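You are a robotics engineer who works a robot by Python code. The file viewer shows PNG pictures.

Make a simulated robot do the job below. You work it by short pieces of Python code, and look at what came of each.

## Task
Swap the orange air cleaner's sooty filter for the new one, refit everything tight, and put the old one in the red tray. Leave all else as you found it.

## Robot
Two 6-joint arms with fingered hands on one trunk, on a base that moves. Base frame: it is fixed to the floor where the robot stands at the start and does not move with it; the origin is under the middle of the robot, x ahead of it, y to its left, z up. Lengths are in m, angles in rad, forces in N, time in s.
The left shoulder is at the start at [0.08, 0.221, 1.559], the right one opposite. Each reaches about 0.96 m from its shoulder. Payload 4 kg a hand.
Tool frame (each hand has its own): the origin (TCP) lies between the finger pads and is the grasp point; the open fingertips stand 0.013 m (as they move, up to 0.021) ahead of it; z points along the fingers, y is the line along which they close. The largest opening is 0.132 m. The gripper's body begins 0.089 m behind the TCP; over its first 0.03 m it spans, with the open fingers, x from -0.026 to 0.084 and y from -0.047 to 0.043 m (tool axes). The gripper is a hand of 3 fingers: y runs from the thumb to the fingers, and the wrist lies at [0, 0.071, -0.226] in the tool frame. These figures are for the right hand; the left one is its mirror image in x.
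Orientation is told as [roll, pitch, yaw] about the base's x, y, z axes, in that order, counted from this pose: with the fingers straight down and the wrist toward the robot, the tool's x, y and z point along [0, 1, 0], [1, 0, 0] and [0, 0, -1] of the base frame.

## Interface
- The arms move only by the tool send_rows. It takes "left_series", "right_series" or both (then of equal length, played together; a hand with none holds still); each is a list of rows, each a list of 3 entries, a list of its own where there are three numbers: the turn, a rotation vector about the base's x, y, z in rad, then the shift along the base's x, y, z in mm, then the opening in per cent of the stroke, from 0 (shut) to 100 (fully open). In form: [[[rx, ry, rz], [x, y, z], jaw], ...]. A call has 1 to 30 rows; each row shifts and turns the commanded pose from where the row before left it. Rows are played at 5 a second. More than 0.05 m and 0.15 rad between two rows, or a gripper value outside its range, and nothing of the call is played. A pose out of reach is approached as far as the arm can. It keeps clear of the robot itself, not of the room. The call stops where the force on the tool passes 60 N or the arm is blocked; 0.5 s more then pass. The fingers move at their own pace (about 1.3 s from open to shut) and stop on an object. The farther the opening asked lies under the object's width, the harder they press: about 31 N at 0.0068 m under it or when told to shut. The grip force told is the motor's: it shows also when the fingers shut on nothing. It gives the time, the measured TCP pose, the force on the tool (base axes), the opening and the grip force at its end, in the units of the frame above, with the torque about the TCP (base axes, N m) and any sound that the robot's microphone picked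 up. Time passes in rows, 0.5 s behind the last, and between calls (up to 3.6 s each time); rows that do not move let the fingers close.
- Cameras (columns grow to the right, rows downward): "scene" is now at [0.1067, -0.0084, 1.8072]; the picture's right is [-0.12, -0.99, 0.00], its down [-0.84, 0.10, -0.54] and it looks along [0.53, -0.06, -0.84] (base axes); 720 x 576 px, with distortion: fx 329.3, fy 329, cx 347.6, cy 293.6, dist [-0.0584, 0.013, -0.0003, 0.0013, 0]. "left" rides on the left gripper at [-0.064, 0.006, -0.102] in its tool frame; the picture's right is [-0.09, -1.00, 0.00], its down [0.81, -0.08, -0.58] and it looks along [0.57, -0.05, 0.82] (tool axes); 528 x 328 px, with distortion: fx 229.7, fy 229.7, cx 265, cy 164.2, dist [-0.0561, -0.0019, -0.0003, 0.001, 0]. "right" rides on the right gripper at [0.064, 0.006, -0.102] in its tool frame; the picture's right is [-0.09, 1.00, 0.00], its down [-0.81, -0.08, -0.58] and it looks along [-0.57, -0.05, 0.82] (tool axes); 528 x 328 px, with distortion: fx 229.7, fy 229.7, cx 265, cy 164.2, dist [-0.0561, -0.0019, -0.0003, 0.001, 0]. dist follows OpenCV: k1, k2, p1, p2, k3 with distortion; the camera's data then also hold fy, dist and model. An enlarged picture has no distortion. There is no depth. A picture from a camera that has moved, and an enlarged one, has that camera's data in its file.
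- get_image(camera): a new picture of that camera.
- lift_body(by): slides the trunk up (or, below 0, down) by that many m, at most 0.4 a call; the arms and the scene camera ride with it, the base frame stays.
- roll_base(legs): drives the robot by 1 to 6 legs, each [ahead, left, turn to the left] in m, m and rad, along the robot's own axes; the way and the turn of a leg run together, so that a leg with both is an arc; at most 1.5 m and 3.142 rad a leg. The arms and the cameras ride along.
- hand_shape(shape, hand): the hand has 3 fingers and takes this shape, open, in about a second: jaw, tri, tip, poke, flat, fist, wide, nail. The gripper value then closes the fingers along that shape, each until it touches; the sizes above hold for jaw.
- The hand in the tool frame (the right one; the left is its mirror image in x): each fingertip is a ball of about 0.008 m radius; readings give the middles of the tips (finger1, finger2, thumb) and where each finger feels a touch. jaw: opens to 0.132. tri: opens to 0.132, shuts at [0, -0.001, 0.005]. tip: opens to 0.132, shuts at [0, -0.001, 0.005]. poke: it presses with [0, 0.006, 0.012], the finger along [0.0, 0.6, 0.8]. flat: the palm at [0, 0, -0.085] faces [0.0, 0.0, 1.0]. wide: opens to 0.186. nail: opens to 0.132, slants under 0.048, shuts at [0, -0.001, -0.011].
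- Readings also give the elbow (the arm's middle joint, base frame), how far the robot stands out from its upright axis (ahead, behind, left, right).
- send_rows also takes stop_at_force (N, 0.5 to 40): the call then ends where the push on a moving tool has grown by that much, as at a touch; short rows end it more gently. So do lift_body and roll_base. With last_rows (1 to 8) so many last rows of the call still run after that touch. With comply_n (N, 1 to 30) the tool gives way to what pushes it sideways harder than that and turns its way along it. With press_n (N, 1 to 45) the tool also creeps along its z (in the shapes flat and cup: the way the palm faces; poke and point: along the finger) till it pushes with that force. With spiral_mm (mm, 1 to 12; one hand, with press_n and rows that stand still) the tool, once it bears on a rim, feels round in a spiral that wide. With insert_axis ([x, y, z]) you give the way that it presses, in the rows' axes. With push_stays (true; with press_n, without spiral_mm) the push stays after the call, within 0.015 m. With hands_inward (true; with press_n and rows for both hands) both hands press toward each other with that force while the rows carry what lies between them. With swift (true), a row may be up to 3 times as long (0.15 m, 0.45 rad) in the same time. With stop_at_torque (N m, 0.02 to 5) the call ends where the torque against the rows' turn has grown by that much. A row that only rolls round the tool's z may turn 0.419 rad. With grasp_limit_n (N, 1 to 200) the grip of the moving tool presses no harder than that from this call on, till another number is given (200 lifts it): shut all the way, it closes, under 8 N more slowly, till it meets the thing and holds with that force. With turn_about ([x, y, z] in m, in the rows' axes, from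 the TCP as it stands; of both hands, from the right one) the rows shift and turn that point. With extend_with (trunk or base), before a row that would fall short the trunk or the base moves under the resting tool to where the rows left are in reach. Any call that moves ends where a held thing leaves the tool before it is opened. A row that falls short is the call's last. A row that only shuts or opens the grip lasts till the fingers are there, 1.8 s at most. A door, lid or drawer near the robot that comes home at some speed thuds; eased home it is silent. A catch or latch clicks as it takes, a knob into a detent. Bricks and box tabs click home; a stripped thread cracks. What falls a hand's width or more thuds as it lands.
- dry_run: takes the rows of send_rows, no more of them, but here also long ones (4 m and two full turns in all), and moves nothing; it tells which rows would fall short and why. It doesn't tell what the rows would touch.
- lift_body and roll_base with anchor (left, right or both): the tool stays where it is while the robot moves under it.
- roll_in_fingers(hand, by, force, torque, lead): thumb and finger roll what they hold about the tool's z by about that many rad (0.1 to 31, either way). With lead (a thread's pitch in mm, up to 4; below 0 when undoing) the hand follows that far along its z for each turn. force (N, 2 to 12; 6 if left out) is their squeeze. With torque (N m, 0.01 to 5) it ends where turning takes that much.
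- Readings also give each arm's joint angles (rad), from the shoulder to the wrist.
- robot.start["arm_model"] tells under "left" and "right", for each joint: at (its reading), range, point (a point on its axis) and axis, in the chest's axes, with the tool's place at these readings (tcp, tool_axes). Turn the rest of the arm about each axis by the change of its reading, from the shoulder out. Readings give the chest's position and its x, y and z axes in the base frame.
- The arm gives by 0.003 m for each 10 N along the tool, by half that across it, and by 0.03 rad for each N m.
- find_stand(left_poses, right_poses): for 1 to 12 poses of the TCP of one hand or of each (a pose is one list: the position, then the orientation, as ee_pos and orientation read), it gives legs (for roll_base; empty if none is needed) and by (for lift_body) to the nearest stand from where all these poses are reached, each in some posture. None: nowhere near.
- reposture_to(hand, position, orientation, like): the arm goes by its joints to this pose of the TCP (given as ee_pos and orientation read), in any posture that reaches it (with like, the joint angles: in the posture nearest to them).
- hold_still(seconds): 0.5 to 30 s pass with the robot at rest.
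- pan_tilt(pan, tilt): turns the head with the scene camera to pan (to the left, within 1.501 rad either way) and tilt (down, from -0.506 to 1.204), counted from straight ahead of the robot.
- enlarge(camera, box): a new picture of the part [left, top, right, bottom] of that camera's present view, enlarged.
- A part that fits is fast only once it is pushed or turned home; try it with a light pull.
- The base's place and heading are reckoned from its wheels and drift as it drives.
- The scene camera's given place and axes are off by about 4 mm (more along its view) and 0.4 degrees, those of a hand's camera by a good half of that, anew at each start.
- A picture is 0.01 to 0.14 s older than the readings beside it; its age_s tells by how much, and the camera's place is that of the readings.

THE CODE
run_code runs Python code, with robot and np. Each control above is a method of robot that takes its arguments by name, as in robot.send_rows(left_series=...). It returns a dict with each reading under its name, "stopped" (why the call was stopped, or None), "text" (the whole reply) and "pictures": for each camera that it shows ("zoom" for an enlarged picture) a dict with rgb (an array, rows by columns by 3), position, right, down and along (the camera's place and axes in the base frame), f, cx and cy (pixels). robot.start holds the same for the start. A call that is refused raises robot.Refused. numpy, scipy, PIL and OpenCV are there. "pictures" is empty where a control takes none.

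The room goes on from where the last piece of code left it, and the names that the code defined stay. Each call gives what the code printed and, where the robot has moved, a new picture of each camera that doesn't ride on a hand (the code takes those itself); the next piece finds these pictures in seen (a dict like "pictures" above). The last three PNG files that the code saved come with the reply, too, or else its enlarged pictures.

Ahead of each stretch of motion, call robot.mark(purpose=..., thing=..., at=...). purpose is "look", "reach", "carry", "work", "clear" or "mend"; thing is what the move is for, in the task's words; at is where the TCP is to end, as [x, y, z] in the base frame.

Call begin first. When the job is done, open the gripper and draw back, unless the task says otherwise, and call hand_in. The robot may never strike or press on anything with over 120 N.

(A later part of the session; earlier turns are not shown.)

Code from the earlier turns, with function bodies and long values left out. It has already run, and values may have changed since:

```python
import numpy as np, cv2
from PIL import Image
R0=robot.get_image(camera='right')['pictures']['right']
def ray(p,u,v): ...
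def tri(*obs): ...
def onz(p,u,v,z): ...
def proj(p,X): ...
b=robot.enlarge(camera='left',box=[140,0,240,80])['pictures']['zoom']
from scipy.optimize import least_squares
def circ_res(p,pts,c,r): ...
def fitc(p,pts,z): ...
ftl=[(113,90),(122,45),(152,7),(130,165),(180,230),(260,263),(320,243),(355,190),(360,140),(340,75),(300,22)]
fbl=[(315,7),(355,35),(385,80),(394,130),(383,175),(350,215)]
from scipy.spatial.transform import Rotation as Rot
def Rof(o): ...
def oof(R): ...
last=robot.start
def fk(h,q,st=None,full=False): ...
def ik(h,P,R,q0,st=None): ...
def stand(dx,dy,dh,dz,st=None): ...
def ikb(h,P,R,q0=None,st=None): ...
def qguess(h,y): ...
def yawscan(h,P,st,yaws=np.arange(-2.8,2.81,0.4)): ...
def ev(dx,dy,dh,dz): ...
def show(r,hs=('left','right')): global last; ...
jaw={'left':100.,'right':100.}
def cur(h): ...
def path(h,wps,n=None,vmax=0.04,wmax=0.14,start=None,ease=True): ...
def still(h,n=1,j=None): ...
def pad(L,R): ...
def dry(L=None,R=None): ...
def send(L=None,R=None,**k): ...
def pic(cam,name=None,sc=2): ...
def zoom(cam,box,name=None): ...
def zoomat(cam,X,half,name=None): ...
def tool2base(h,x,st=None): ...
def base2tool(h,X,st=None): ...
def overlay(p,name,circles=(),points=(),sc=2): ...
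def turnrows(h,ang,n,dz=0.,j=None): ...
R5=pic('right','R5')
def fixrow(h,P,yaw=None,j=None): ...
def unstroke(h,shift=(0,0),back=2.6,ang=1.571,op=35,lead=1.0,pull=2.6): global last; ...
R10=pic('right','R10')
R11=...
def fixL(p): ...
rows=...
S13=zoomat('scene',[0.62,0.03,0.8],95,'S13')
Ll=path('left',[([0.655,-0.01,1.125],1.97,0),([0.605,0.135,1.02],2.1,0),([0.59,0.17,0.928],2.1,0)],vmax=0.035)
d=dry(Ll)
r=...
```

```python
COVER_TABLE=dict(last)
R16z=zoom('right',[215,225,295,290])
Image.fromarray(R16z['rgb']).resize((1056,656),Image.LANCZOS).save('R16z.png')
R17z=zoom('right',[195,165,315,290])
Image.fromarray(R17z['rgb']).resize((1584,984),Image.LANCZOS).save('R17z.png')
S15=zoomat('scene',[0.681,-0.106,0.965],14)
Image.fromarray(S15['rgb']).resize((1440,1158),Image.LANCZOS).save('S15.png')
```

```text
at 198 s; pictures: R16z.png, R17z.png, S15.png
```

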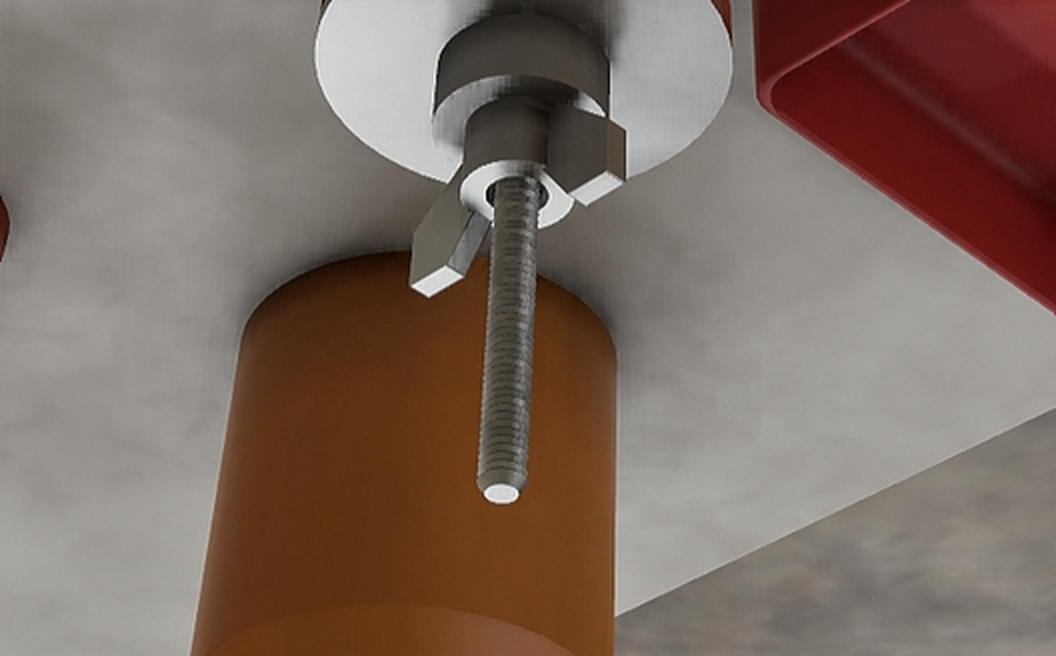

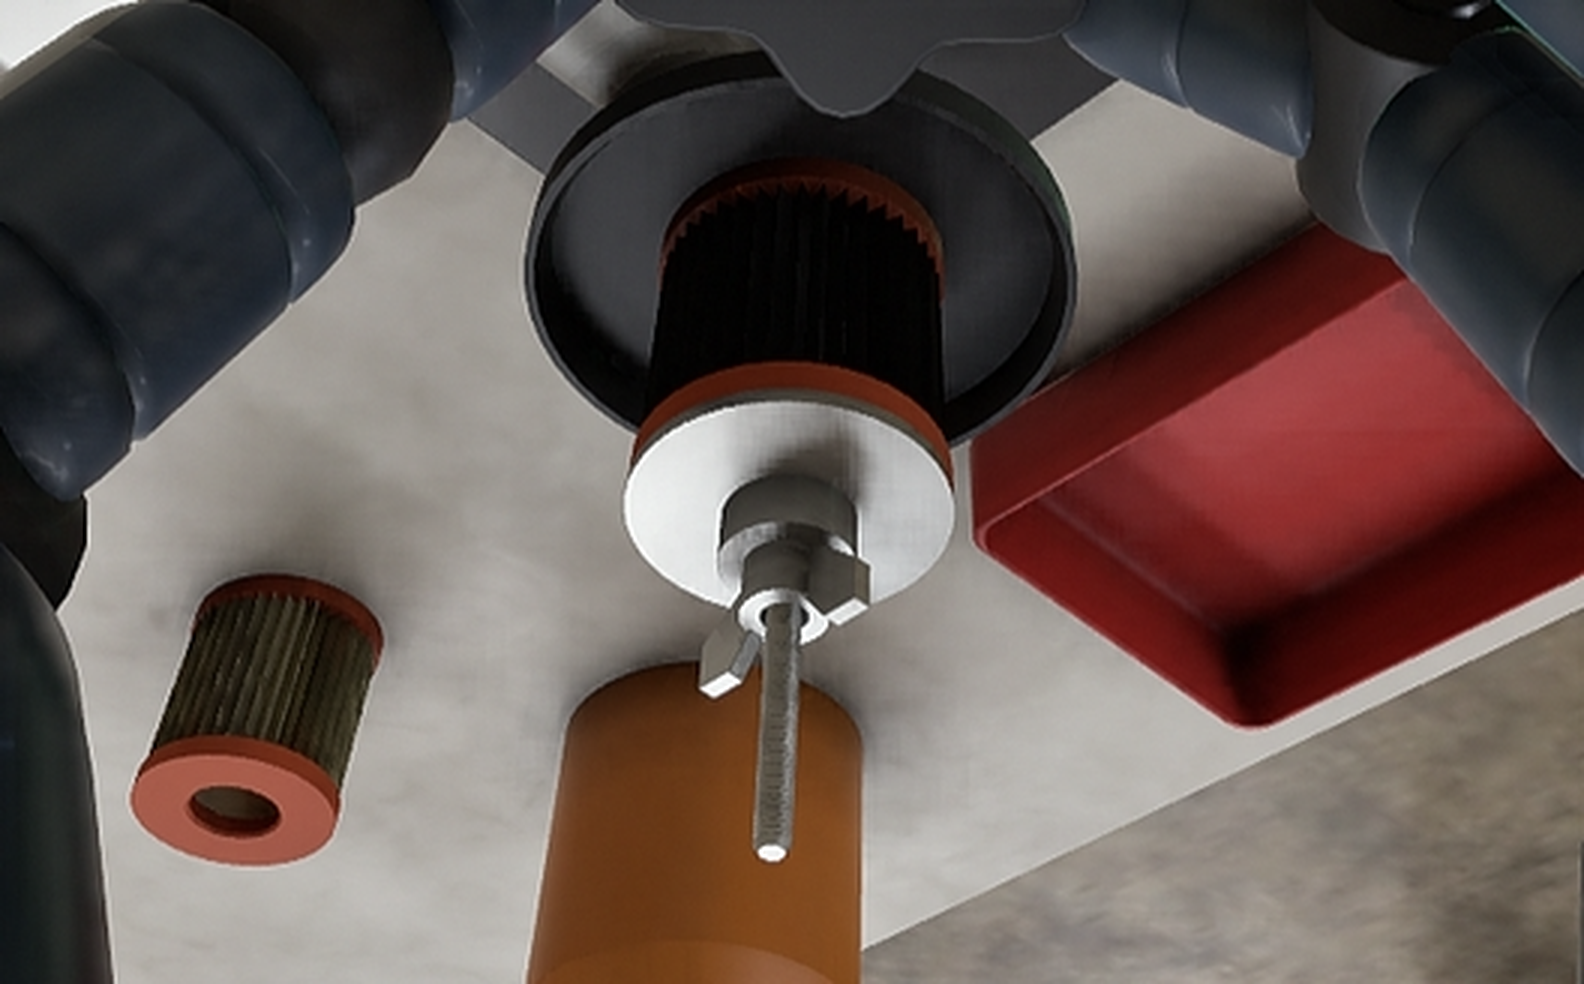

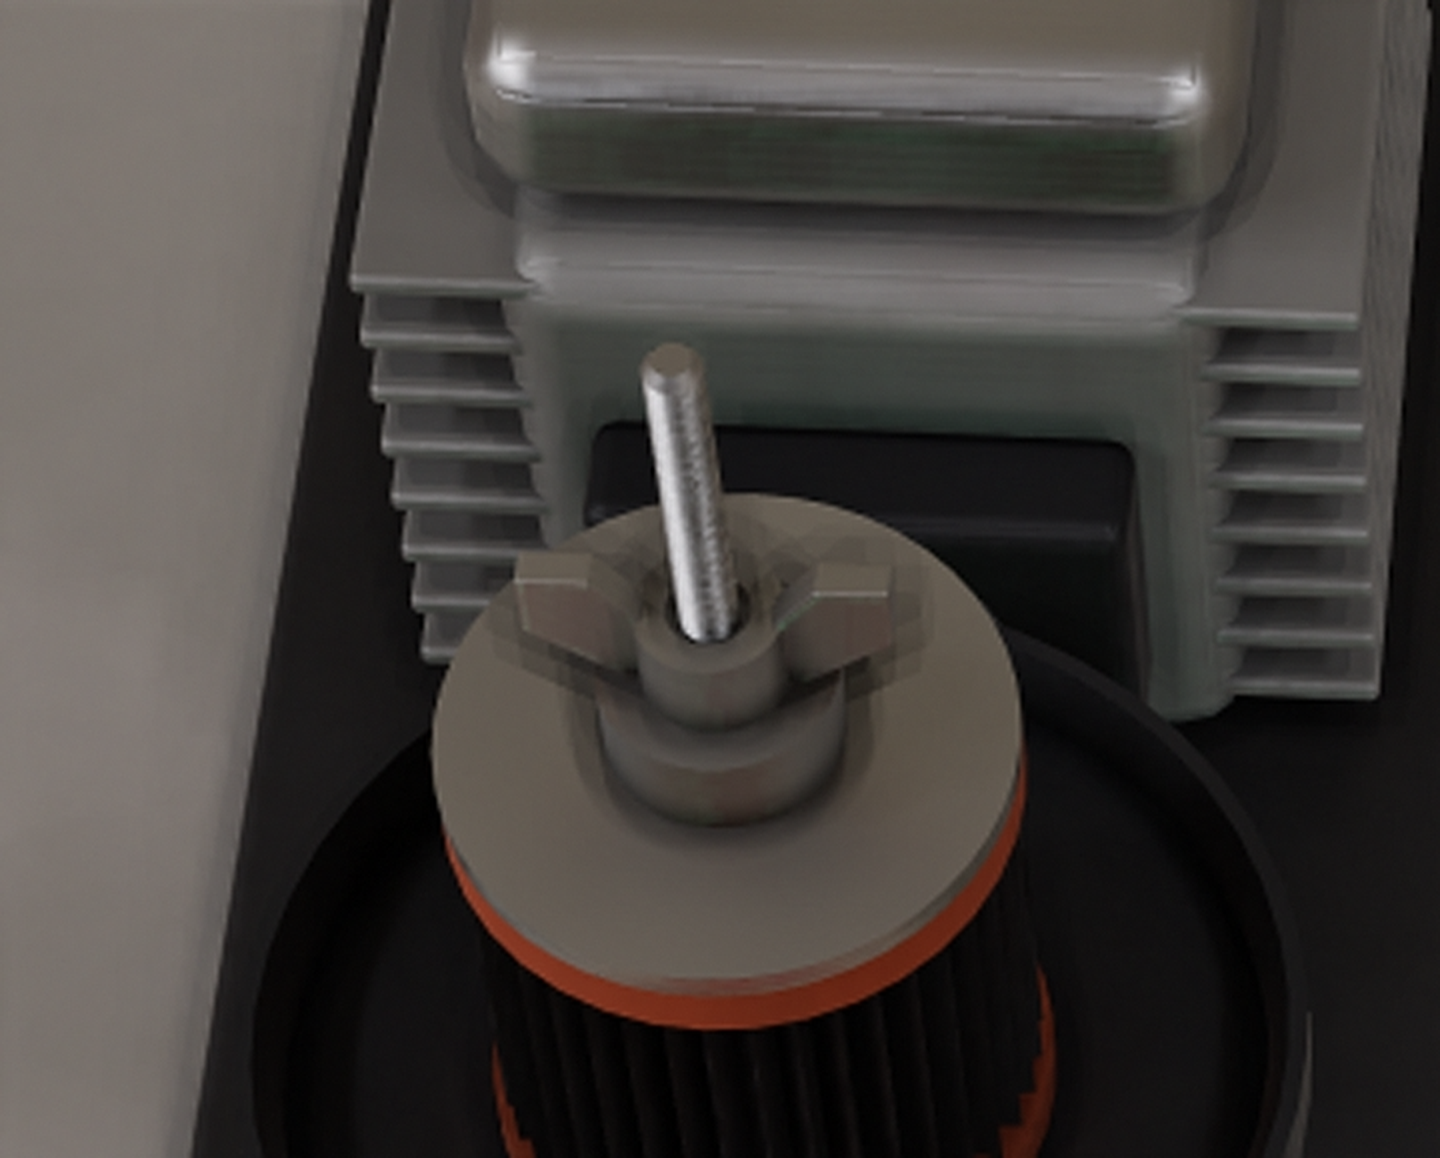

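```python
C=np.array([0.681,-0.1125])
def onaxis(p,u,v,C=C):
    o,d=ray(p,u,v);t=((C-o[:2])@d[:2])/(d[:2]@d[:2]);return o+t*d
def S(u,v,sc): return ((u+0.5)/sc-0.5,(v+0.5)/sc-0.5)
print('stud tip',onaxis(R16z,*S(501,493,2)),onaxis(S15,*S(672,360,2)))
print('nut top',onaxis(R16z,*S(517,194,2)),onaxis(S15,*S(707,612,2)))
print('tri tip',tri((R16z,*S(501,493,2)),(S15,*S(672,360,2))))
def fitcz(p,pts,sc,C=C):
    # circle about a vertical axis at C's distance: fit z, r and the sideways offset
    o=np.array(p['position']);e=(C-o[:2])/np.linalg.norm(C-o[:2]);n=np.array([-e[1],e[0]])
    P=[S(u,v,sc) for u,v in pts]
    s=least_squares(lambda x:circ_res(p,P,[*(C+x[2]*n),x[0]],x[1]),[onaxis(p,*np.mean(P,0))[2],0.02,0])
    return s.x.round(4),np.abs(s.fun).max().round(4)
print('plate top',fitcz(R17z,[(625,505),(650,450),(720,410),(795,400),(880,420),(940,470),(955,515),(930,570),(660,570),(720,603)],3))
print('plate hub top',fitcz(R16z,[(433,125),(455,92),(520,75),(570,85),(607,118),(445,152)],2))
print('plate hub foot',fitcz(R16z,[(437,68),(460,32),(525,14),(585,32),(610,70)],2))
print('nut top',fitcz(R16z,[(461,192),(480,168),(520,160),(575,198),(560,220),(545,227),(475,215)],2))
print('filter bottom',fitcz(R17z,[(660,260),(680,210),(740,168),(805,156),(880,176),(930,220),(945,270)],3))
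print('lip top',fitcz(R17z,[(525,270),(545,180),(620,110),(720,78),(940,90),(1030,150),(1077,265),(1050,370),(975,432),(640,432),(560,370)],3))
for z in (0.962,0.965,0.968):
    w1=onz(R16z,*S(437,281,2),z);w2=onz(R16z,*S(597,187,2),z);print(z,w1,w2,(w1+w2)/2,np.linalg.norm(w1-w2),np.arctan2(*(w1-w2)[[1,0]]))
z=0.965
print([onz(R16z,*S(u,v,2),z) for u,v in ((410,287),(428,298),(464,276),(446,265))])
```

```text
stud tip [ 0.6823 -0.112   0.9991] [ 0.6819 -0.1059  0.9983]
nut top [ 0.6823 -0.112   0.9587] [ 0.6819 -0.1055  0.9573]
tri tip (array([ 0.6814, -0.1067,  0.9971]), [0.0013598617553395957, 0.0013598617553392534])
plate top (array([ 0.9376,  0.029 , -0.0013]), np.float64(0.0004))
plate hub top (array([ 0.9487,  0.0118, -0.0012]), np.float64(0.0002))
plate hub foot (array([ 0.939 ,  0.012 , -0.0014]), np.float64(0.0001))
nut top (array([ 0.9588,  0.0075, -0.0012]), np.float64(0.0002))
filter bottom (array([ 0.8752,  0.0291, -0.0015]), np.float64(0.0005))
lip top (array([ 0.8814,  0.0565, -0.0014]), np.float64(0.0012))
0.962 [ 0.686  -0.0942  0.962 ] [ 0.6754 -0.1222  0.962 ] [ 0.6807 -0.1082  0.962 ] 0.029887422489659154 1.2109176590281896
0.965 [ 0.6875 -0.0985  0.965 ] [ 0.6772 -0.126   0.965 ] [ 0.6823 -0.1123  0.965 ] 0.02938228295462262 1.2109176590281936
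0.968 [ 0.6891 -0.1028  0.968 ] [ 0.6789 -0.1298  0.968 ] [ 0.684  -0.1163  0.968 ] 0.028877143419586134 1.21091765902819
[array([ 0.6902, -0.0957,  0.965 ]), array([ 0.6871, -0.0945,  0.965 ]), array([ 0.6848, -0.1011,  0.965 ]), array([ 0.6878, -0.1023,  0.965 ])]
at 198 s; pictures: none, as the robot has not moved
```

```python
def on_tool_plane(p,st,h,u,v,x=0.):
    o,d=ray(p,u,v);R=Rof(st[h+'_orientation']);ot=(o-np.array(st[h+'_ee_pos']))@R;dt=d@R
    return ot+dt*(x-ot[0])/dt[0]
st0=robot.start
for n,pts in (('inner',[(296,315),(289,360),(288,385),(277,445),(288,480),(320,610)]),('outer',[(222,305),(208,350),(187,392),(128,460),(140,490),(138,600)]),('mid',[(259,322),(249,358),(236,400),(205,470)])):
    print(n,[on_tool_plane(R0,st0,'right',*S(u,v,2))[1:].round(4).tolist() for u,v in pts])
for y in (-2.85,-2.8,-0.9,-0.7,-0.5,-0.36): print(y,ikb('right',np.array([0.681,-0.112,0.965]),Rof([0,0,y]),qguess('right',y+0.2)))
for y in (-2.0,-2.2,-2.4):
  for P in ([0.655,0.03,0.818],[0.64,0.02,0.818],[0.655,0.03,1.03]): print(y,P,ikb('right',np.array(P),Rof([0,0,y]),qguess('right',y+0.2)))
```

```text
inner [[-0.0668, 0.0051], [-0.0595, -0.0158], [-0.0555, -0.0252], [-0.0498, -0.043], [-0.0438, -0.0514], [-0.0295, -0.0737]]
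outer [[-0.0954, 0.0147], [-0.0856, -0.0089], [-0.0809, -0.0254], [-0.0815, -0.0454], [-0.0732, -0.0528], [-0.0591, -0.0728]]
mid [[-0.077, 0.0029], [-0.0711, -0.0138], [-0.0661, -0.0292], [-0.062, -0.0485]]
-2.85 (array([-0.3815,  0.4749,  0.    ,  1.3157,  0.0956, -1.0972,  3.002 ]), np.float64(0.005879762709377305), np.float64(4.3860026721631584e-11))
-2.8 (array([-0.3831,  0.4761,  0.    ,  1.3152,  0.1151, -1.1022,  2.9677]), np.float64(2.3378132550164513e-07), np.float64(0.03427512416198297))
-0.9 (array([-0.3045,  0.8959,  0.    ,  0.5701,  0.5977, -1.8374,  1.0545]), np.float64(1.7351992011160973e-12), np.float64(0.16971058334348088))
-0.7 (array([-0.3176,  1.0164,  0.    ,  0.3302,  0.5074, -1.8327,  0.827 ]), np.float64(1.3820923194275852e-11), np.float64(0.08021778527531354))
-0.5 (array([-0.3335,  1.0591,  0.    ,  0.25  ,  0.41  , -1.8666,  0.6399]), np.float64(0.005923622040425668), np.float64(4.00679489587219e-13))
-0.36 (array([-0.3459,  1.0616,  0.    ,  0.25  ,  0.3372, -1.9061,  0.5183]), np.float64(0.009802139002462124), np.float64(8.604228440844963e-15))
-2.0 [0.655, 0.03, 0.818] (array([-0.5512,  0.8226,  0.    ,  0.25  ,  0.7883, -0.7   ,  1.8279]), np.float64(0.0021602293230298256), np.float64(1.1022526429371737e-06))
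-2.0 [0.64, 0.02, 0.818] (array([-0.5435,  0.6545,  0.    ,  0.5737,  0.6798, -0.8236,  1.9732]), np.float64(9.683799552383308e-10), np.float64(0.32371500980408663))
-2.0 [0.655, 0.03, 1.03] (array([-0.5507,  0.6188,  0.    ,  1.2685,  0.4854, -1.3787,  2.3821]), np.float64(2.3419004049052904e-13), np.float64(0.6198898162738611))
-2.2 [0.655, 0.03, 0.818] (array([-0.5698,  0.7234,  0.    ,  0.4443,  0.6163, -0.6478,  2.1695]), np.float64(1.1909769930155714e-08), np.float64(0.19429183972078512))
-2.2 [0.64, 0.02, 0.818] (array([-0.5628,  0.6003,  0.    ,  0.6714,  0.5514, -0.7383,  2.2506]), np.float64(6.728091708573522e-10), np.float64(0.42143066524817907))
-2.2 [0.655, 0.03, 1.03] (array([-0.5696,  0.5926,  0.    ,  1.3137,  0.3695, -1.3099,  2.5838]), np.float64(1.085071551935054e-08), np.float64(0.4181561316846887))
-2.4 [0.655, 0.03, 0.818] (array([-0.5919,  0.6706,  0.    ,  0.5441,  0.4112, -0.5865,  2.5209]), np.float64(5.279043501962058e-11), np.float64(0.2940773072140189))
-2.4 [0.64, 0.02, 0.818] (array([-0.5855,  0.5671,  0.    ,  0.7296,  0.3736, -0.6646,  2.5649]), np.float64(4.2701473079919904e-10), np.float64(0.43711305799348565))
-2.4 [0.655, 0.03, 1.03] (array([-0.5916,  0.5746,  0.    ,  1.3446,  0.2347, -1.2599,  2.796 ]), np.float64(1.8844332689225336e-11), np.float64(0.2059815177311246))
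at 198 s; pictures: none, as the robot has not moved
```

```python
robot.mark(purpose='carry',thing="air cleaner's knob",at=[0.655,0.03,0.821])
p,o=cur('left')
Ll=still('left',1,44)+[[[0,0,0],[0,0,0],52]]+path('left',[([p[0],p[1]+0.003,0.955],2.1,55),([0.63,0.23,1.0],2.1,55)],n=8)
for x in Ll[2:]: x[2]=55
Rr=path('right',[([0.70,-0.13,1.058],-2.45,0),([0.66,0.015,1.0],-2.35,0),([0.655,0.03,0.90],-2.35,0),([0.655,0.03,0.836],-2.35,0)],vmax=0.036)
d=dry(Ll,Rr)
if 'every row is in reach' in d['text']:
    r=send(Ll,Rr)
    R18=pic('right','R18')
    r=send(R=[[[0,0,0],[0,0,-2.5],0]]*10,stop_at_force=2.0)
    R19z=zoom('right',[200,90,330,190],'R19z')
    S16=zoomat('scene',[0.65,0.03,0.83],50,'S16')
```

```text
DRY 10 every row is in reach
left fingertips at the last pose, as now bent (base frame): [[0.626, 0.26, 0.995], [0.605, 0.248, 0.995], [0.643, 0.207, 0.997]]
right fingertips at the last pose, as now bent (base frame): [[0.648, 0.006, 0.831], [0.631, 0.023, 0.831], [0.671, 0.047, 0.832]]
t 201.9 stopped: None
  left pos [0.6299, 0.2316, 0.9998] o [0.001, 0.009, 2.107] F [0.7, 0.4, -0.1] M [0.01, 0.0, 0.02] gap 0.0711 grip 0.1 q [0.426, 0.204, 0.0, 1.826, 0.677, -1.73, 2.096]
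  right pos [0.6553, 0.0285, 0.8351] o [-0.001, 0.004, -2.348] F [0.2, -0.6, -0.3] M [-0.01, -0.03, 0.01] gap 0.0293 grip 12.2 q [-0.588, 0.602, 0.0, 0.726, 0.405, -0.707, 2.51]
  > right_touch: [[0.0083, 0.0178, 0.0043], [-0.009, 0.0152, 0.005], [-0.0004, -0.0178, 0.004]]
  > left joints allow a turn about the tool's z of: [0.349, -0.873]
  > right joints allow a turn about the tool's z of: [0.175, -0.524]
t 203.8 stopped: stopped in row 7 (right hand): the force on the tool changed by as much as was asked; the commanded pose now lies on the row's line, as far along as the tool got
  right pos [0.6552, 0.0302, 0.8238] o [-0.003, 0.004, -2.348] F [-0.8, 0.1, 1.2] M [0.02, -0.02, 0.01] gap 0.0295 grip 12.1 q [-0.588, 0.635, 0.0, 0.632, 0.435, -0.651, 2.471]
  > right_touch: [[0.0073, 0.0161, 0.0044], [-0.0101, 0.0147, 0.0049], [-0.0013, -0.0175, 0.0042]]
  > right joints allow a turn about the tool's z of: [0.175, -0.349]
  > stopped in row 7 (right hand): the force on the tool changed by as much as was asked; the commanded pose now lies on the row's line, as far along as the tool got
at 204 s; pictures: scene, R18.png, R19z.png, S16.png
```

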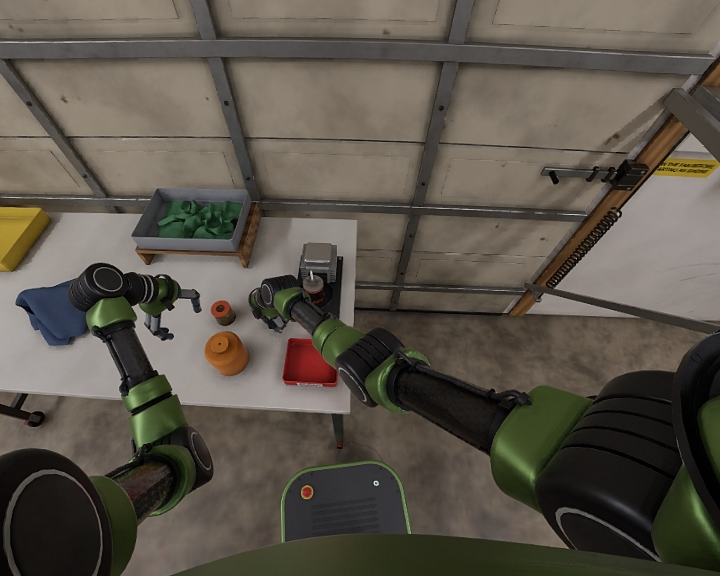

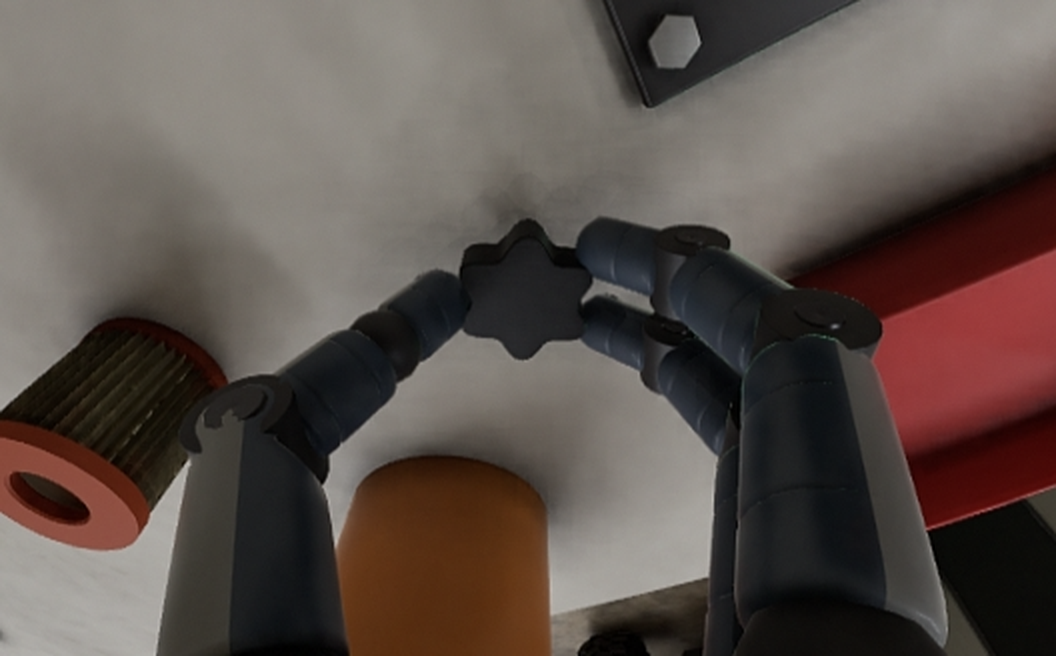

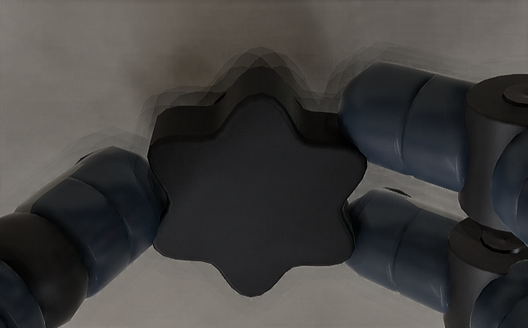

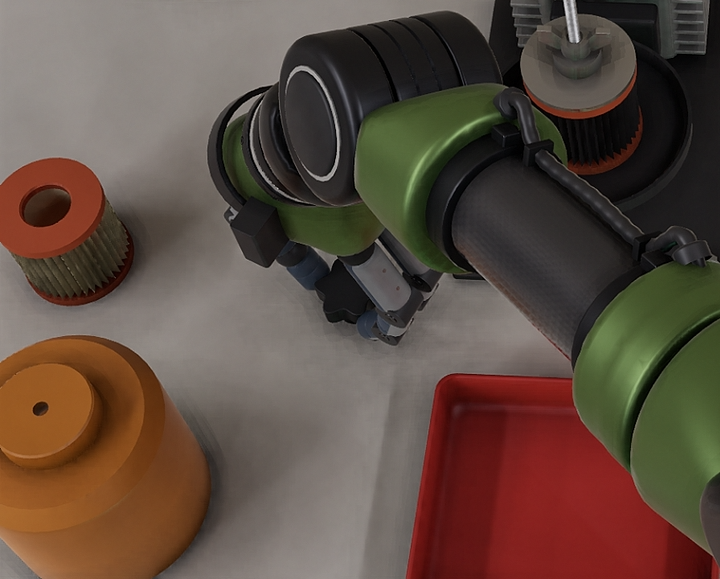

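```python
KNOB_TABLE=dict(last)
TH=np.array([0,-0.075,0.004])
def thumb_pose(T,yaw=-2.0,tilt=-0.245):
    R=Rof([0,0,yaw])@Rot.from_euler('x',tilt).as_matrix()
    return np.array(T)-R@TH,oof(R)
RO=0.019
Pth,Oth=thumb_pose([C[0]+RO*np.cos(2.78),C[1]+RO*np.sin(2.78),1.0])
print(Pth,Oth)
robot.mark(purpose='reach',thing='wing nut',at=[float(x) for x in Pth-[0,0,0.038]])
p,o=cur('right')
jaw['right']=40
Rr=still('right',1,40)+path('right',[([p[0],p[1],0.87],-2.35,42),([0.655,0.015,0.99],-2.3,70),([0.645,-0.09,1.045],list(0.6*Oth[:2])+[-2.1],100),(Pth,Oth,100)],vmax=0.04)
d=dry(R=Rr)
# clearance of the fingertips from the stud along the way
P=p.copy();R=Rof(o)
for rv,sh,j in Rr:
    P=P+np.array(sh)/1000;R=Rot.from_rotvec(rv).as_matrix()@R;g=0.009+0.066*j/100
    T=P+np.array([[0.012,g,0.005],[-0.012,g,0.005],[0,-g,0.004]])@R.T
    print(P.round(3),round(j),np.hypot(*(T[:,:2]-C).T).round(3),T[:,2].round(3))
```

```text
[ 0.6334 -0.1711  1.0221] [ 0.    -0.245 -2.   ]
DRY 11 every row is in reach
right fingertips at the last pose, as now bent (base frame): [[0.635, -0.196, 1.024], [0.613, -0.185, 1.023], [0.642, -0.151, 1.013]]
[0.655 0.03  0.824] 40 [0.117 0.139 0.168] [0.819 0.819 0.82 ]
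[0.655 0.03  0.849] 41 [0.117 0.139 0.168] [0.844 0.844 0.845]
[0.655 0.03  0.891] 44 [0.115 0.138 0.169] [0.886 0.886 0.887]
[0.655 0.026 0.937] 54 [0.109 0.132 0.17 ] [0.932 0.932 0.933]
[0.655 0.019 0.978] 66 [0.099 0.123 0.17 ] [0.973 0.973 0.974]
[0.654 0.004 1.006] 77 [0.084 0.108 0.162] [1.002 1.002 1.001]
[ 0.651 -0.034  1.03 ] 91 [0.063 0.085 0.134] [1.03  1.03  1.022]
[ 0.646 -0.079  1.044] 100 [0.073 0.087 0.096] [1.049 1.049 1.03 ]
[ 0.641 -0.119  1.042] 100 [0.101 0.108 0.058] [1.051 1.051 1.025]
[ 0.636 -0.153  1.031] 100 [0.13  0.134 0.028] [1.043 1.043 1.011]
[ 0.633 -0.171  1.022] 100 [0.147 0.15  0.019] [1.035 1.035 1.   ]
at 204 s; pictures: scene
```

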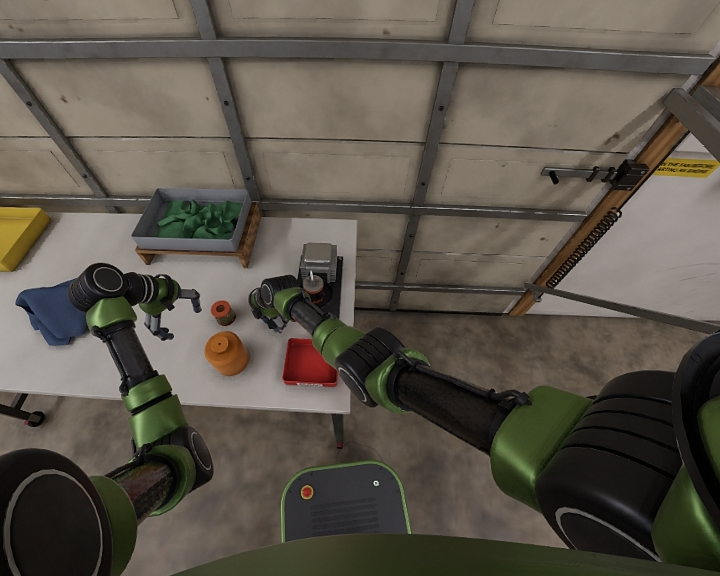

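```python
r=send(R=Rr);print(r['right_fingertips'])
T=tool2base('right',r['right_fingertips']);print(T)
R20=pic('right');overlay(R20,'R20',[([*C,0.965],0.018),([*C,0.938],0.029)],[(t,0.008) for t in T]+[([*C,0.999],0.003)])
S17=zoomat('scene',[0.67,-0.105,0.99],30)
overlay(S17,'S17',[([*C,0.965],0.018)],[(t,0.008) for t in T]+[([*C,0.999],0.003)],sc=1)
S18=zoomat('scene',[0.655,0.03,0.81],16,'S18')
```

```text
t 207.3 stopped: None
  right pos [0.63, -0.1745, 1.0254] o [0.002, -0.246, -2.001] F [-0.9, -0.8, -0.1] M [0.01, 0.03, 0.04] gap 0.1316 grip 0.1 q [-0.291, 0.515, 0.0, 1.468, 0.393, -1.73, 2.203]
  > right joints allow a turn about the tool's z of: [0.873, -0.524]
[[0.0115, 0.0744, 0.0049], [-0.0118, 0.0742, 0.0048], [0.0004, -0.0751, 0.0041]]
[[ 0.6099 -0.246   1.0388]
 [ 0.5888 -0.2361  1.0388]
 [ 0.6603 -0.1094  1.0031]]
at 207 s; pictures: scene, R20.png, S17.png, S18.png
```

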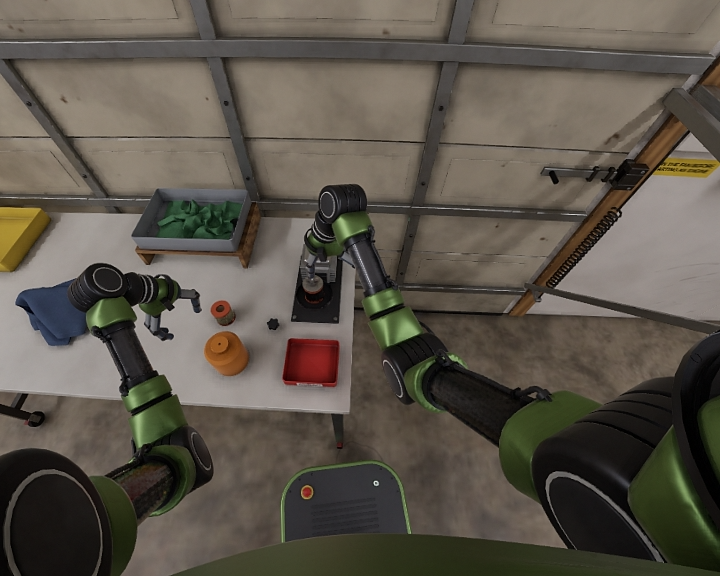

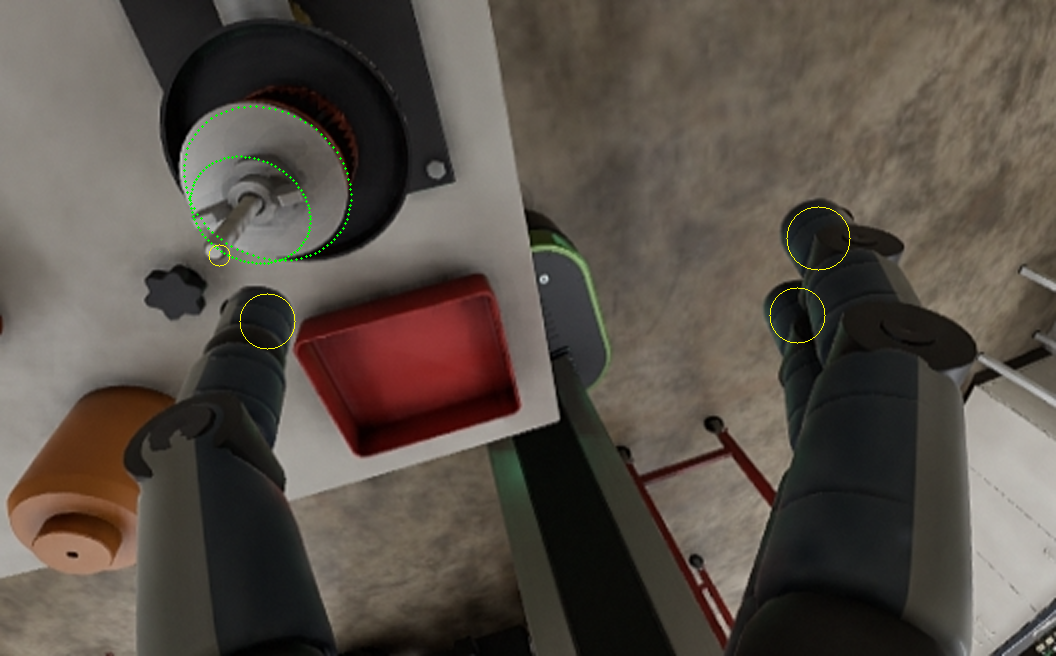

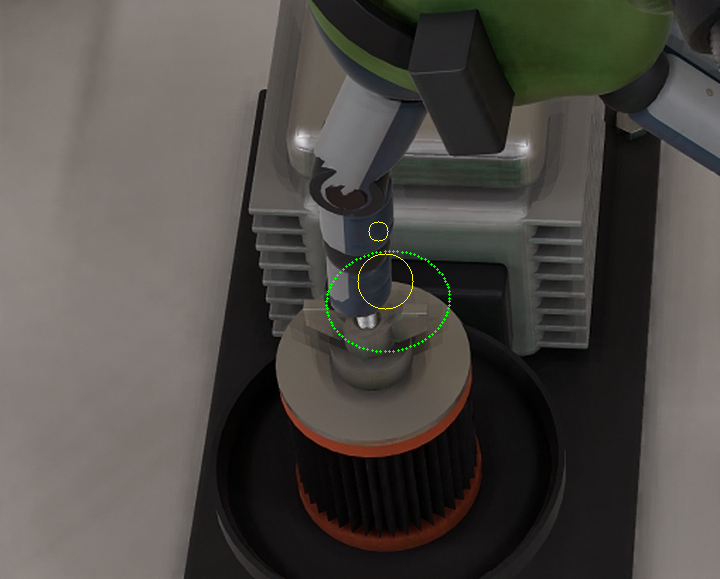

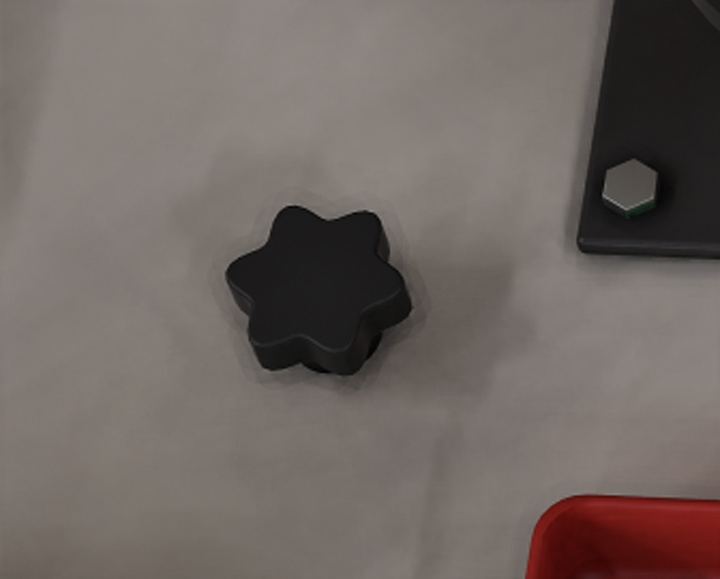

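```python
def thumb_now(): return tool2base('right',TH)[0]
T=thumb_now();T1=np.array([C[0]+RO*np.cos(2.78),C[1]+RO*np.sin(2.78),0.962]);dl=(T1-T)*1000
rows=[[[0,0,0],[dl[0]*a_,dl[1]*a_,dl[2]*b_],100] for a_,b_ in ((0.5,0.25),(0.5,0.35),(0,0.27),(0,0.13))]
r=send(R=rows);print(thumb_now())
S19=zoomat('scene',[0.675,-0.105,0.97],22,'S19')
R21z=zoomat('right',[*C,0.96],55,'R21z')
```

```text
t 208.7 stopped: None
  right pos [0.6359, -0.1673, 0.9813] o [0.004, -0.248, -2.002] F [-0.2, -0.9, -0.1] M [-0.01, -0.01, -0.01] gap 0.1316 grip 0.1 q [-0.302, 0.501, 0.0, 1.36, 0.384, -1.613, 2.166]
  > right joints allow a turn about the tool's z of: [0.873, -0.873]
[ 0.6659 -0.1021  0.959 ]
at 209 s; pictures: scene, S19.png, R21z.png
```

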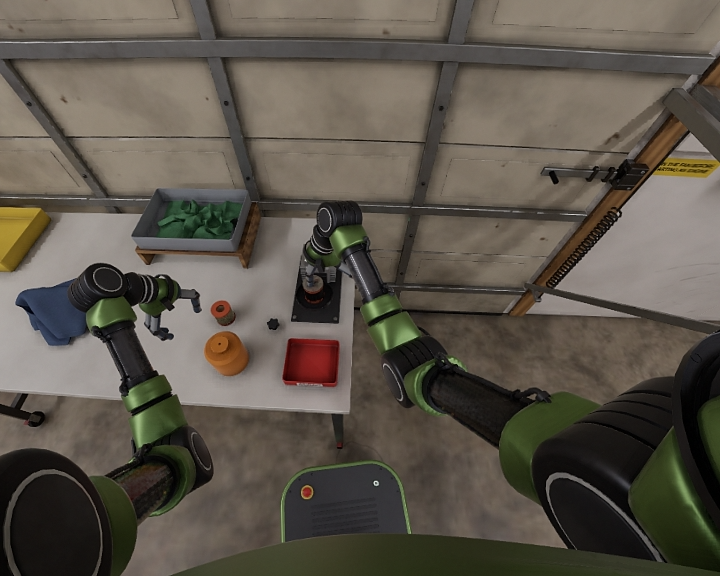

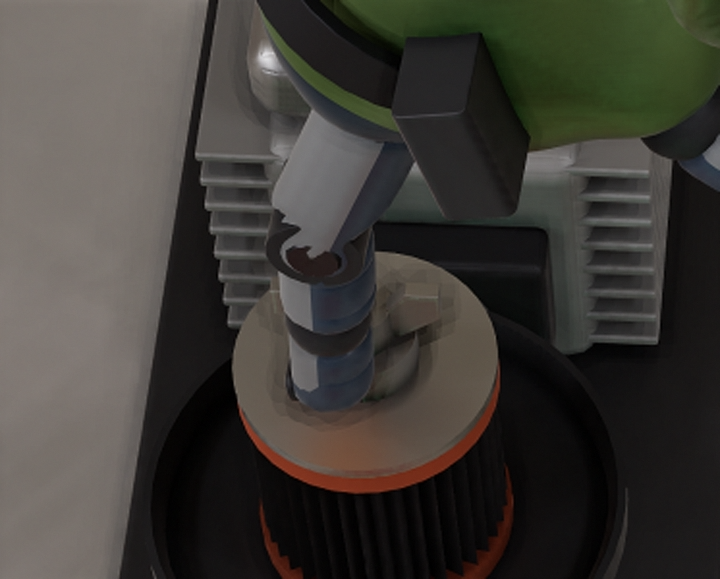

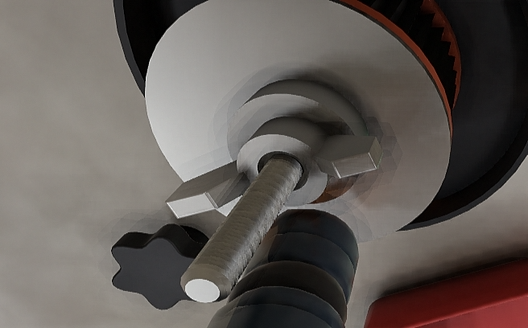

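```python
CMD_T=thumb_now().copy()      # commanded place of the thumb tip
def arc_rows(a0,a1,n,r,z0,z1,T0):
    rows=[];T=T0.copy()
    for i in range(1,n+1):
        a_=a0+(a1-a0)*i/n;Tn=np.array([C[0]+r*np.cos(a_),C[1]+r*np.sin(a_),z0+(z1-z0)*i/n])
        rows.append([[0,0,0],((Tn-T)*1000).tolist(),100]);T=Tn
    return rows,T
def polar(T): return np.hypot(*(T[:2]-C)).round(4),np.arctan2(T[1]-C[1],T[0]-C[0]).round(2),T[2].round(4)
robot.mark(purpose='work',thing='wing nut',at=[0.651,-0.178,0.984])
rows,CMD_T=arc_rows(2.54,4.3,8,0.0185,0.961,0.962,CMD_T)
r=send(R=rows+still('right',2),stop_at_force=15);print(polar(thumb_now()),polar(CMD_T),r.get('right_mean force'))
S19=zoomat('scene',[0.675,-0.105,0.97],22,'S19')
R21z=zoomat('right',[*C,0.96],55,'R21z')
```

```text
t 211.0 stopped: None
  right pos [0.6397, -0.193, 0.9846] o [-0.01, -0.247, -1.97] F [-10.5, 6.3, 0.2] M [0.08, 0.24, 0.84] gap 0.1318 grip 0.1 q [-0.253, 0.52, 0.0, 1.333, 0.407, -1.646, 2.101]
  > right_touch: [-, -, [0.0052, -0.0766, 0.0025]]
  > right joints allow a turn about the tool's z of: [0.873, -0.698]
(np.float64(0.0197), np.float64(-2.32), np.float64(0.9624)) (np.float64(0.0185), np.float64(-1.98), np.float64(0.962)) [-10.02, 5.83, -0.2]
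at 211 s; pictures: scene, S19.png, R21z.png
```

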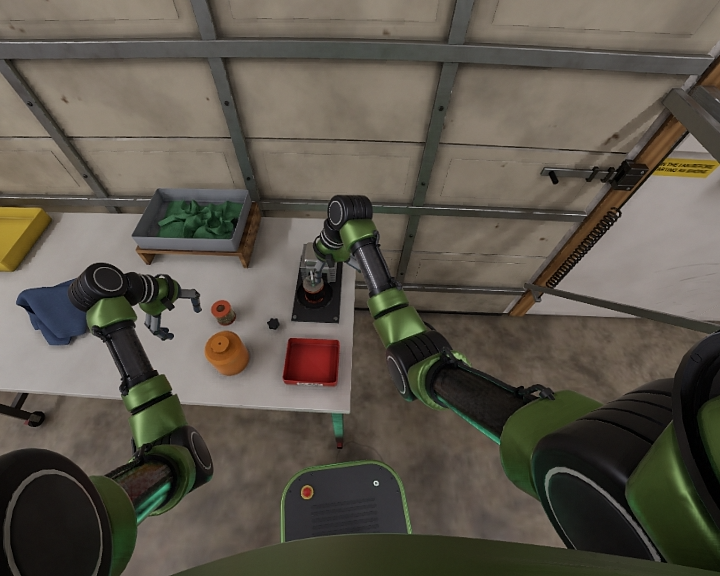

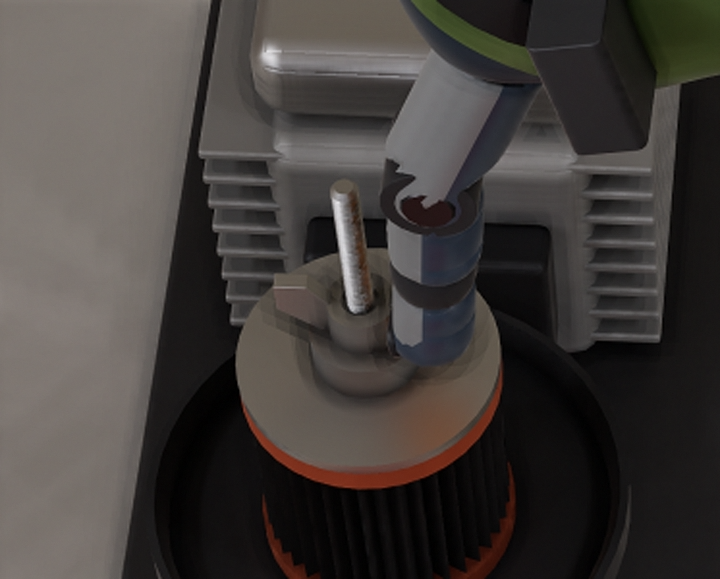

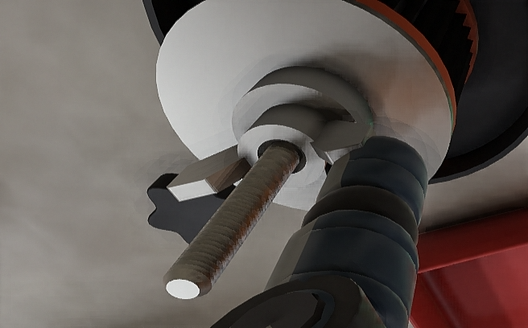

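```python
rows,CMD_T=arc_rows(4.3,4.52,3,0.0192,0.962,0.962,CMD_T)
r=send(R=rows+still('right',2));print(polar(thumb_now()),polar(CMD_T),r.get('right_mean force'))
S19=zoomat('scene',[0.675,-0.105,0.97],22,'S19')
R21z=zoomat('right',[*C,0.96],55,'R21z')
```

```text
t 212.3 stopped: None
  right pos [0.6423, -0.193, 0.9843] o [-0.015, -0.245, -1.954] F [-14.9, 9.2, 1.5] M [0.3, 0.26, 1.29] gap 0.1315 grip 0.1 q [-0.25, 0.532, 0.0, 1.311, 0.417, -1.646, 2.084]
  > right_touch: [-, -, [0.0062, -0.076, 0.0016]]
  > right joints allow a turn about the tool's z of: [0.873, -0.873]
(np.float64(0.0183), np.float64(-2.28), np.float64(0.9622)) (np.float64(0.0192), np.float64(-1.76), np.float64(0.962)) [-14.57, 8.96, 1.03]
at 212 s; pictures: scene, S19.png, R21z.png
```

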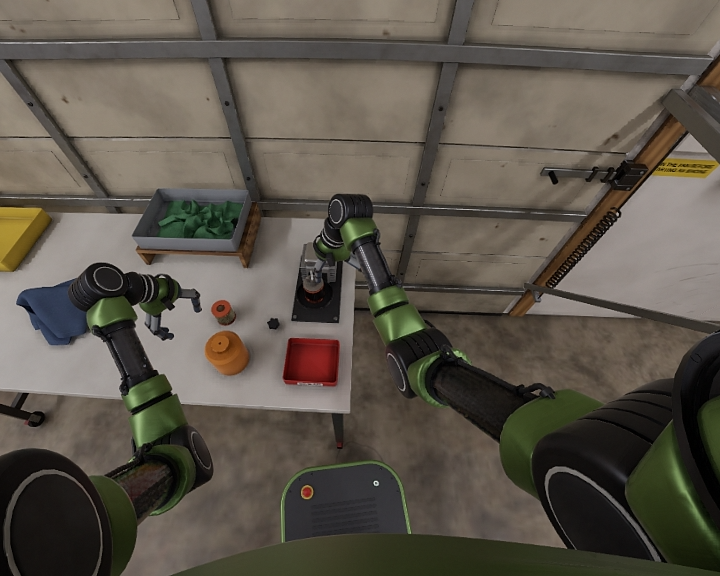

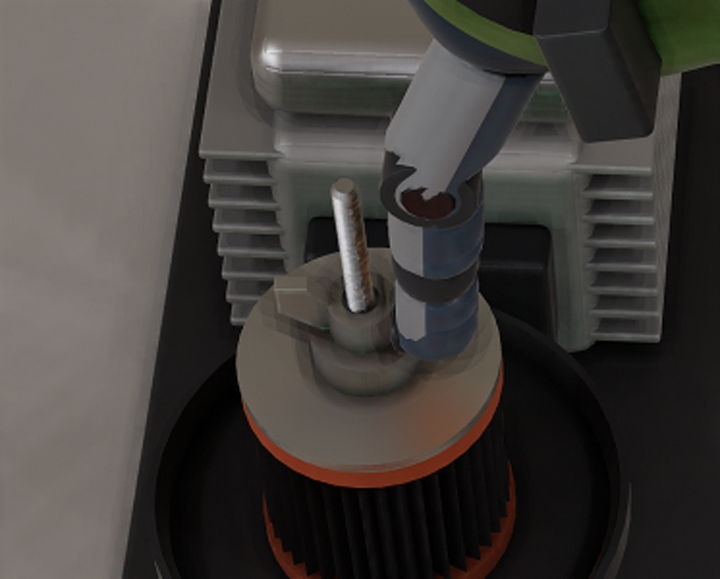

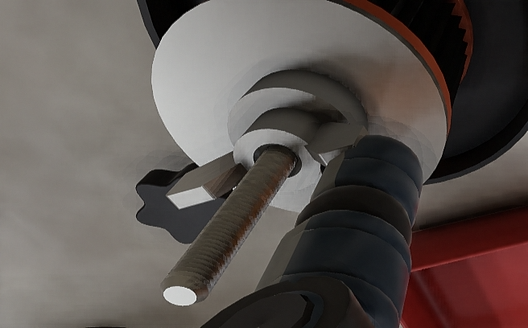

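```python
rows,CMD_T=arc_rows(4.52,4.72,3,0.0205,0.962,0.962,CMD_T)
r=send(R=rows+still('right',2));print(polar(thumb_now()),polar(CMD_T),r.get('right_mean force'))
S19=zoomat('scene',[0.675,-0.105,0.97],22,'S19')
R21z=zoomat('right',[*C,0.96],55,'R21z')
```

```text
t 213.9 stopped: None
  right pos [0.6523, -0.2005, 0.9846] o [0.004, -0.247, -2.003] F [-0.5, -2.7, -0.4] M [-0.05, 0.05, -0.05] gap 0.1317 grip 0.1 q [-0.246, 0.543, 0.0, 1.302, 0.396, -1.618, 2.108]
  > right_touch: [-, -, [0.0017, -0.0809, 0.0032]]
  > right joints allow a turn about the tool's z of: [0.873, -0.873]
(np.float64(0.0229), np.float64(-1.51), np.float64(0.9624)) (np.float64(0.0205), np.float64(-1.56), np.float64(0.962)) [-5.09, 2.1, 0.21]
at 214 s; pictures: scene, S19.png, R21z.png
```

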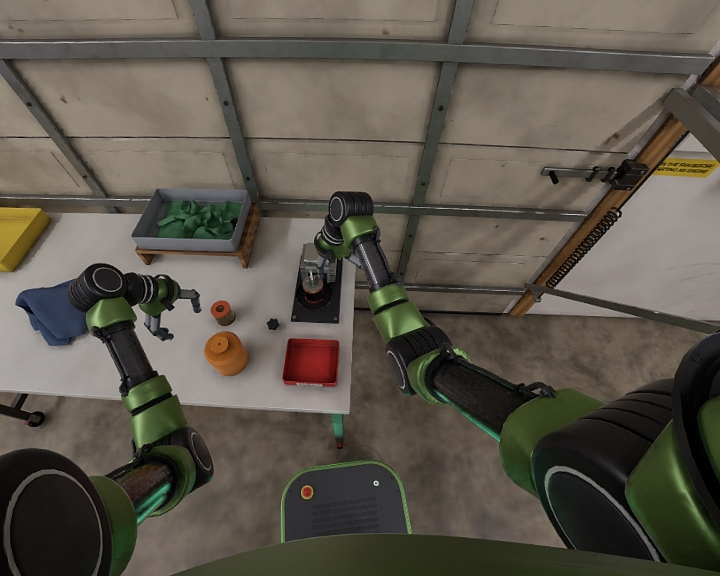

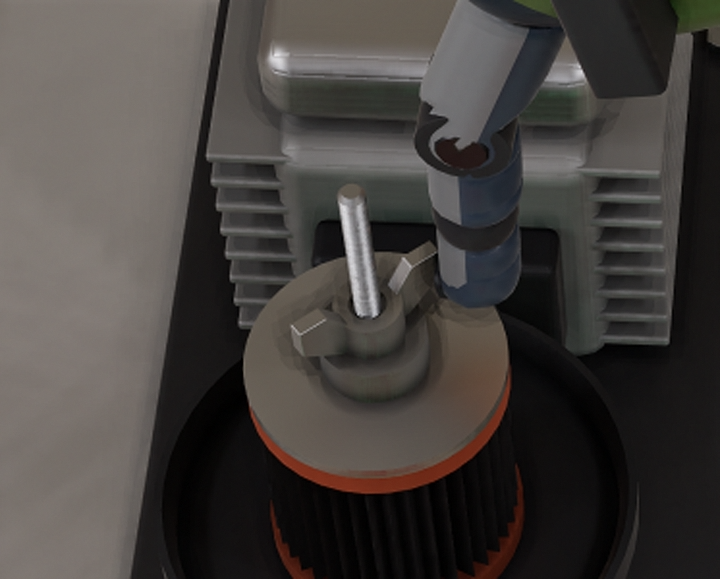

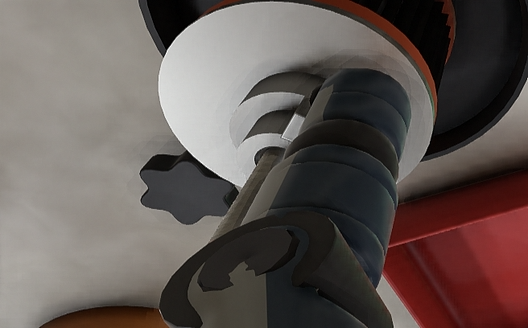

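```python
rows0,CMD_T=arc_rows(4.72,4.6,1,0.0178,0.962,0.962,CMD_T)
rows,CMD_T=arc_rows(4.6,4.6+2*np.pi-1.2,14,0.0178,0.962,0.963,CMD_T);ANG=4.6+2*np.pi-1.2
r=send(R=rows0+rows+still('right',2),stop_at_force=12);print(polar(thumb_now()),polar(CMD_T),r.get('right_mean force'))
S19=zoomat('scene',[0.675,-0.105,0.97],22,'S19')
R21z=zoomat('right',[*C,0.96],55,'R21z')
```

```text
t 218.3 stopped: None
  right pos [0.6328, -0.1815, 0.985] o [0.002, -0.246, -1.998] F [-0.8, 1.4, 0.5] M [0.07, 0.04, 0.12] gap 0.1317 grip 0.1 q [-0.278, 0.492, 0.0, 1.384, 0.393, -1.635, 2.149]
  > right_touch: [-, -, [0.0076, -0.0709, 0.0045]]
  > right joints allow a turn about the tool's z of: [0.873, -0.698]
(np.float64(0.0188), np.float64(-2.94), np.float64(0.9629)) (np.float64(0.0178), np.float64(-2.88), np.float64(0.963)) [-0.55, 1.8, 0.37]
at 218 s; pictures: scene, S19.png, R21z.png
```

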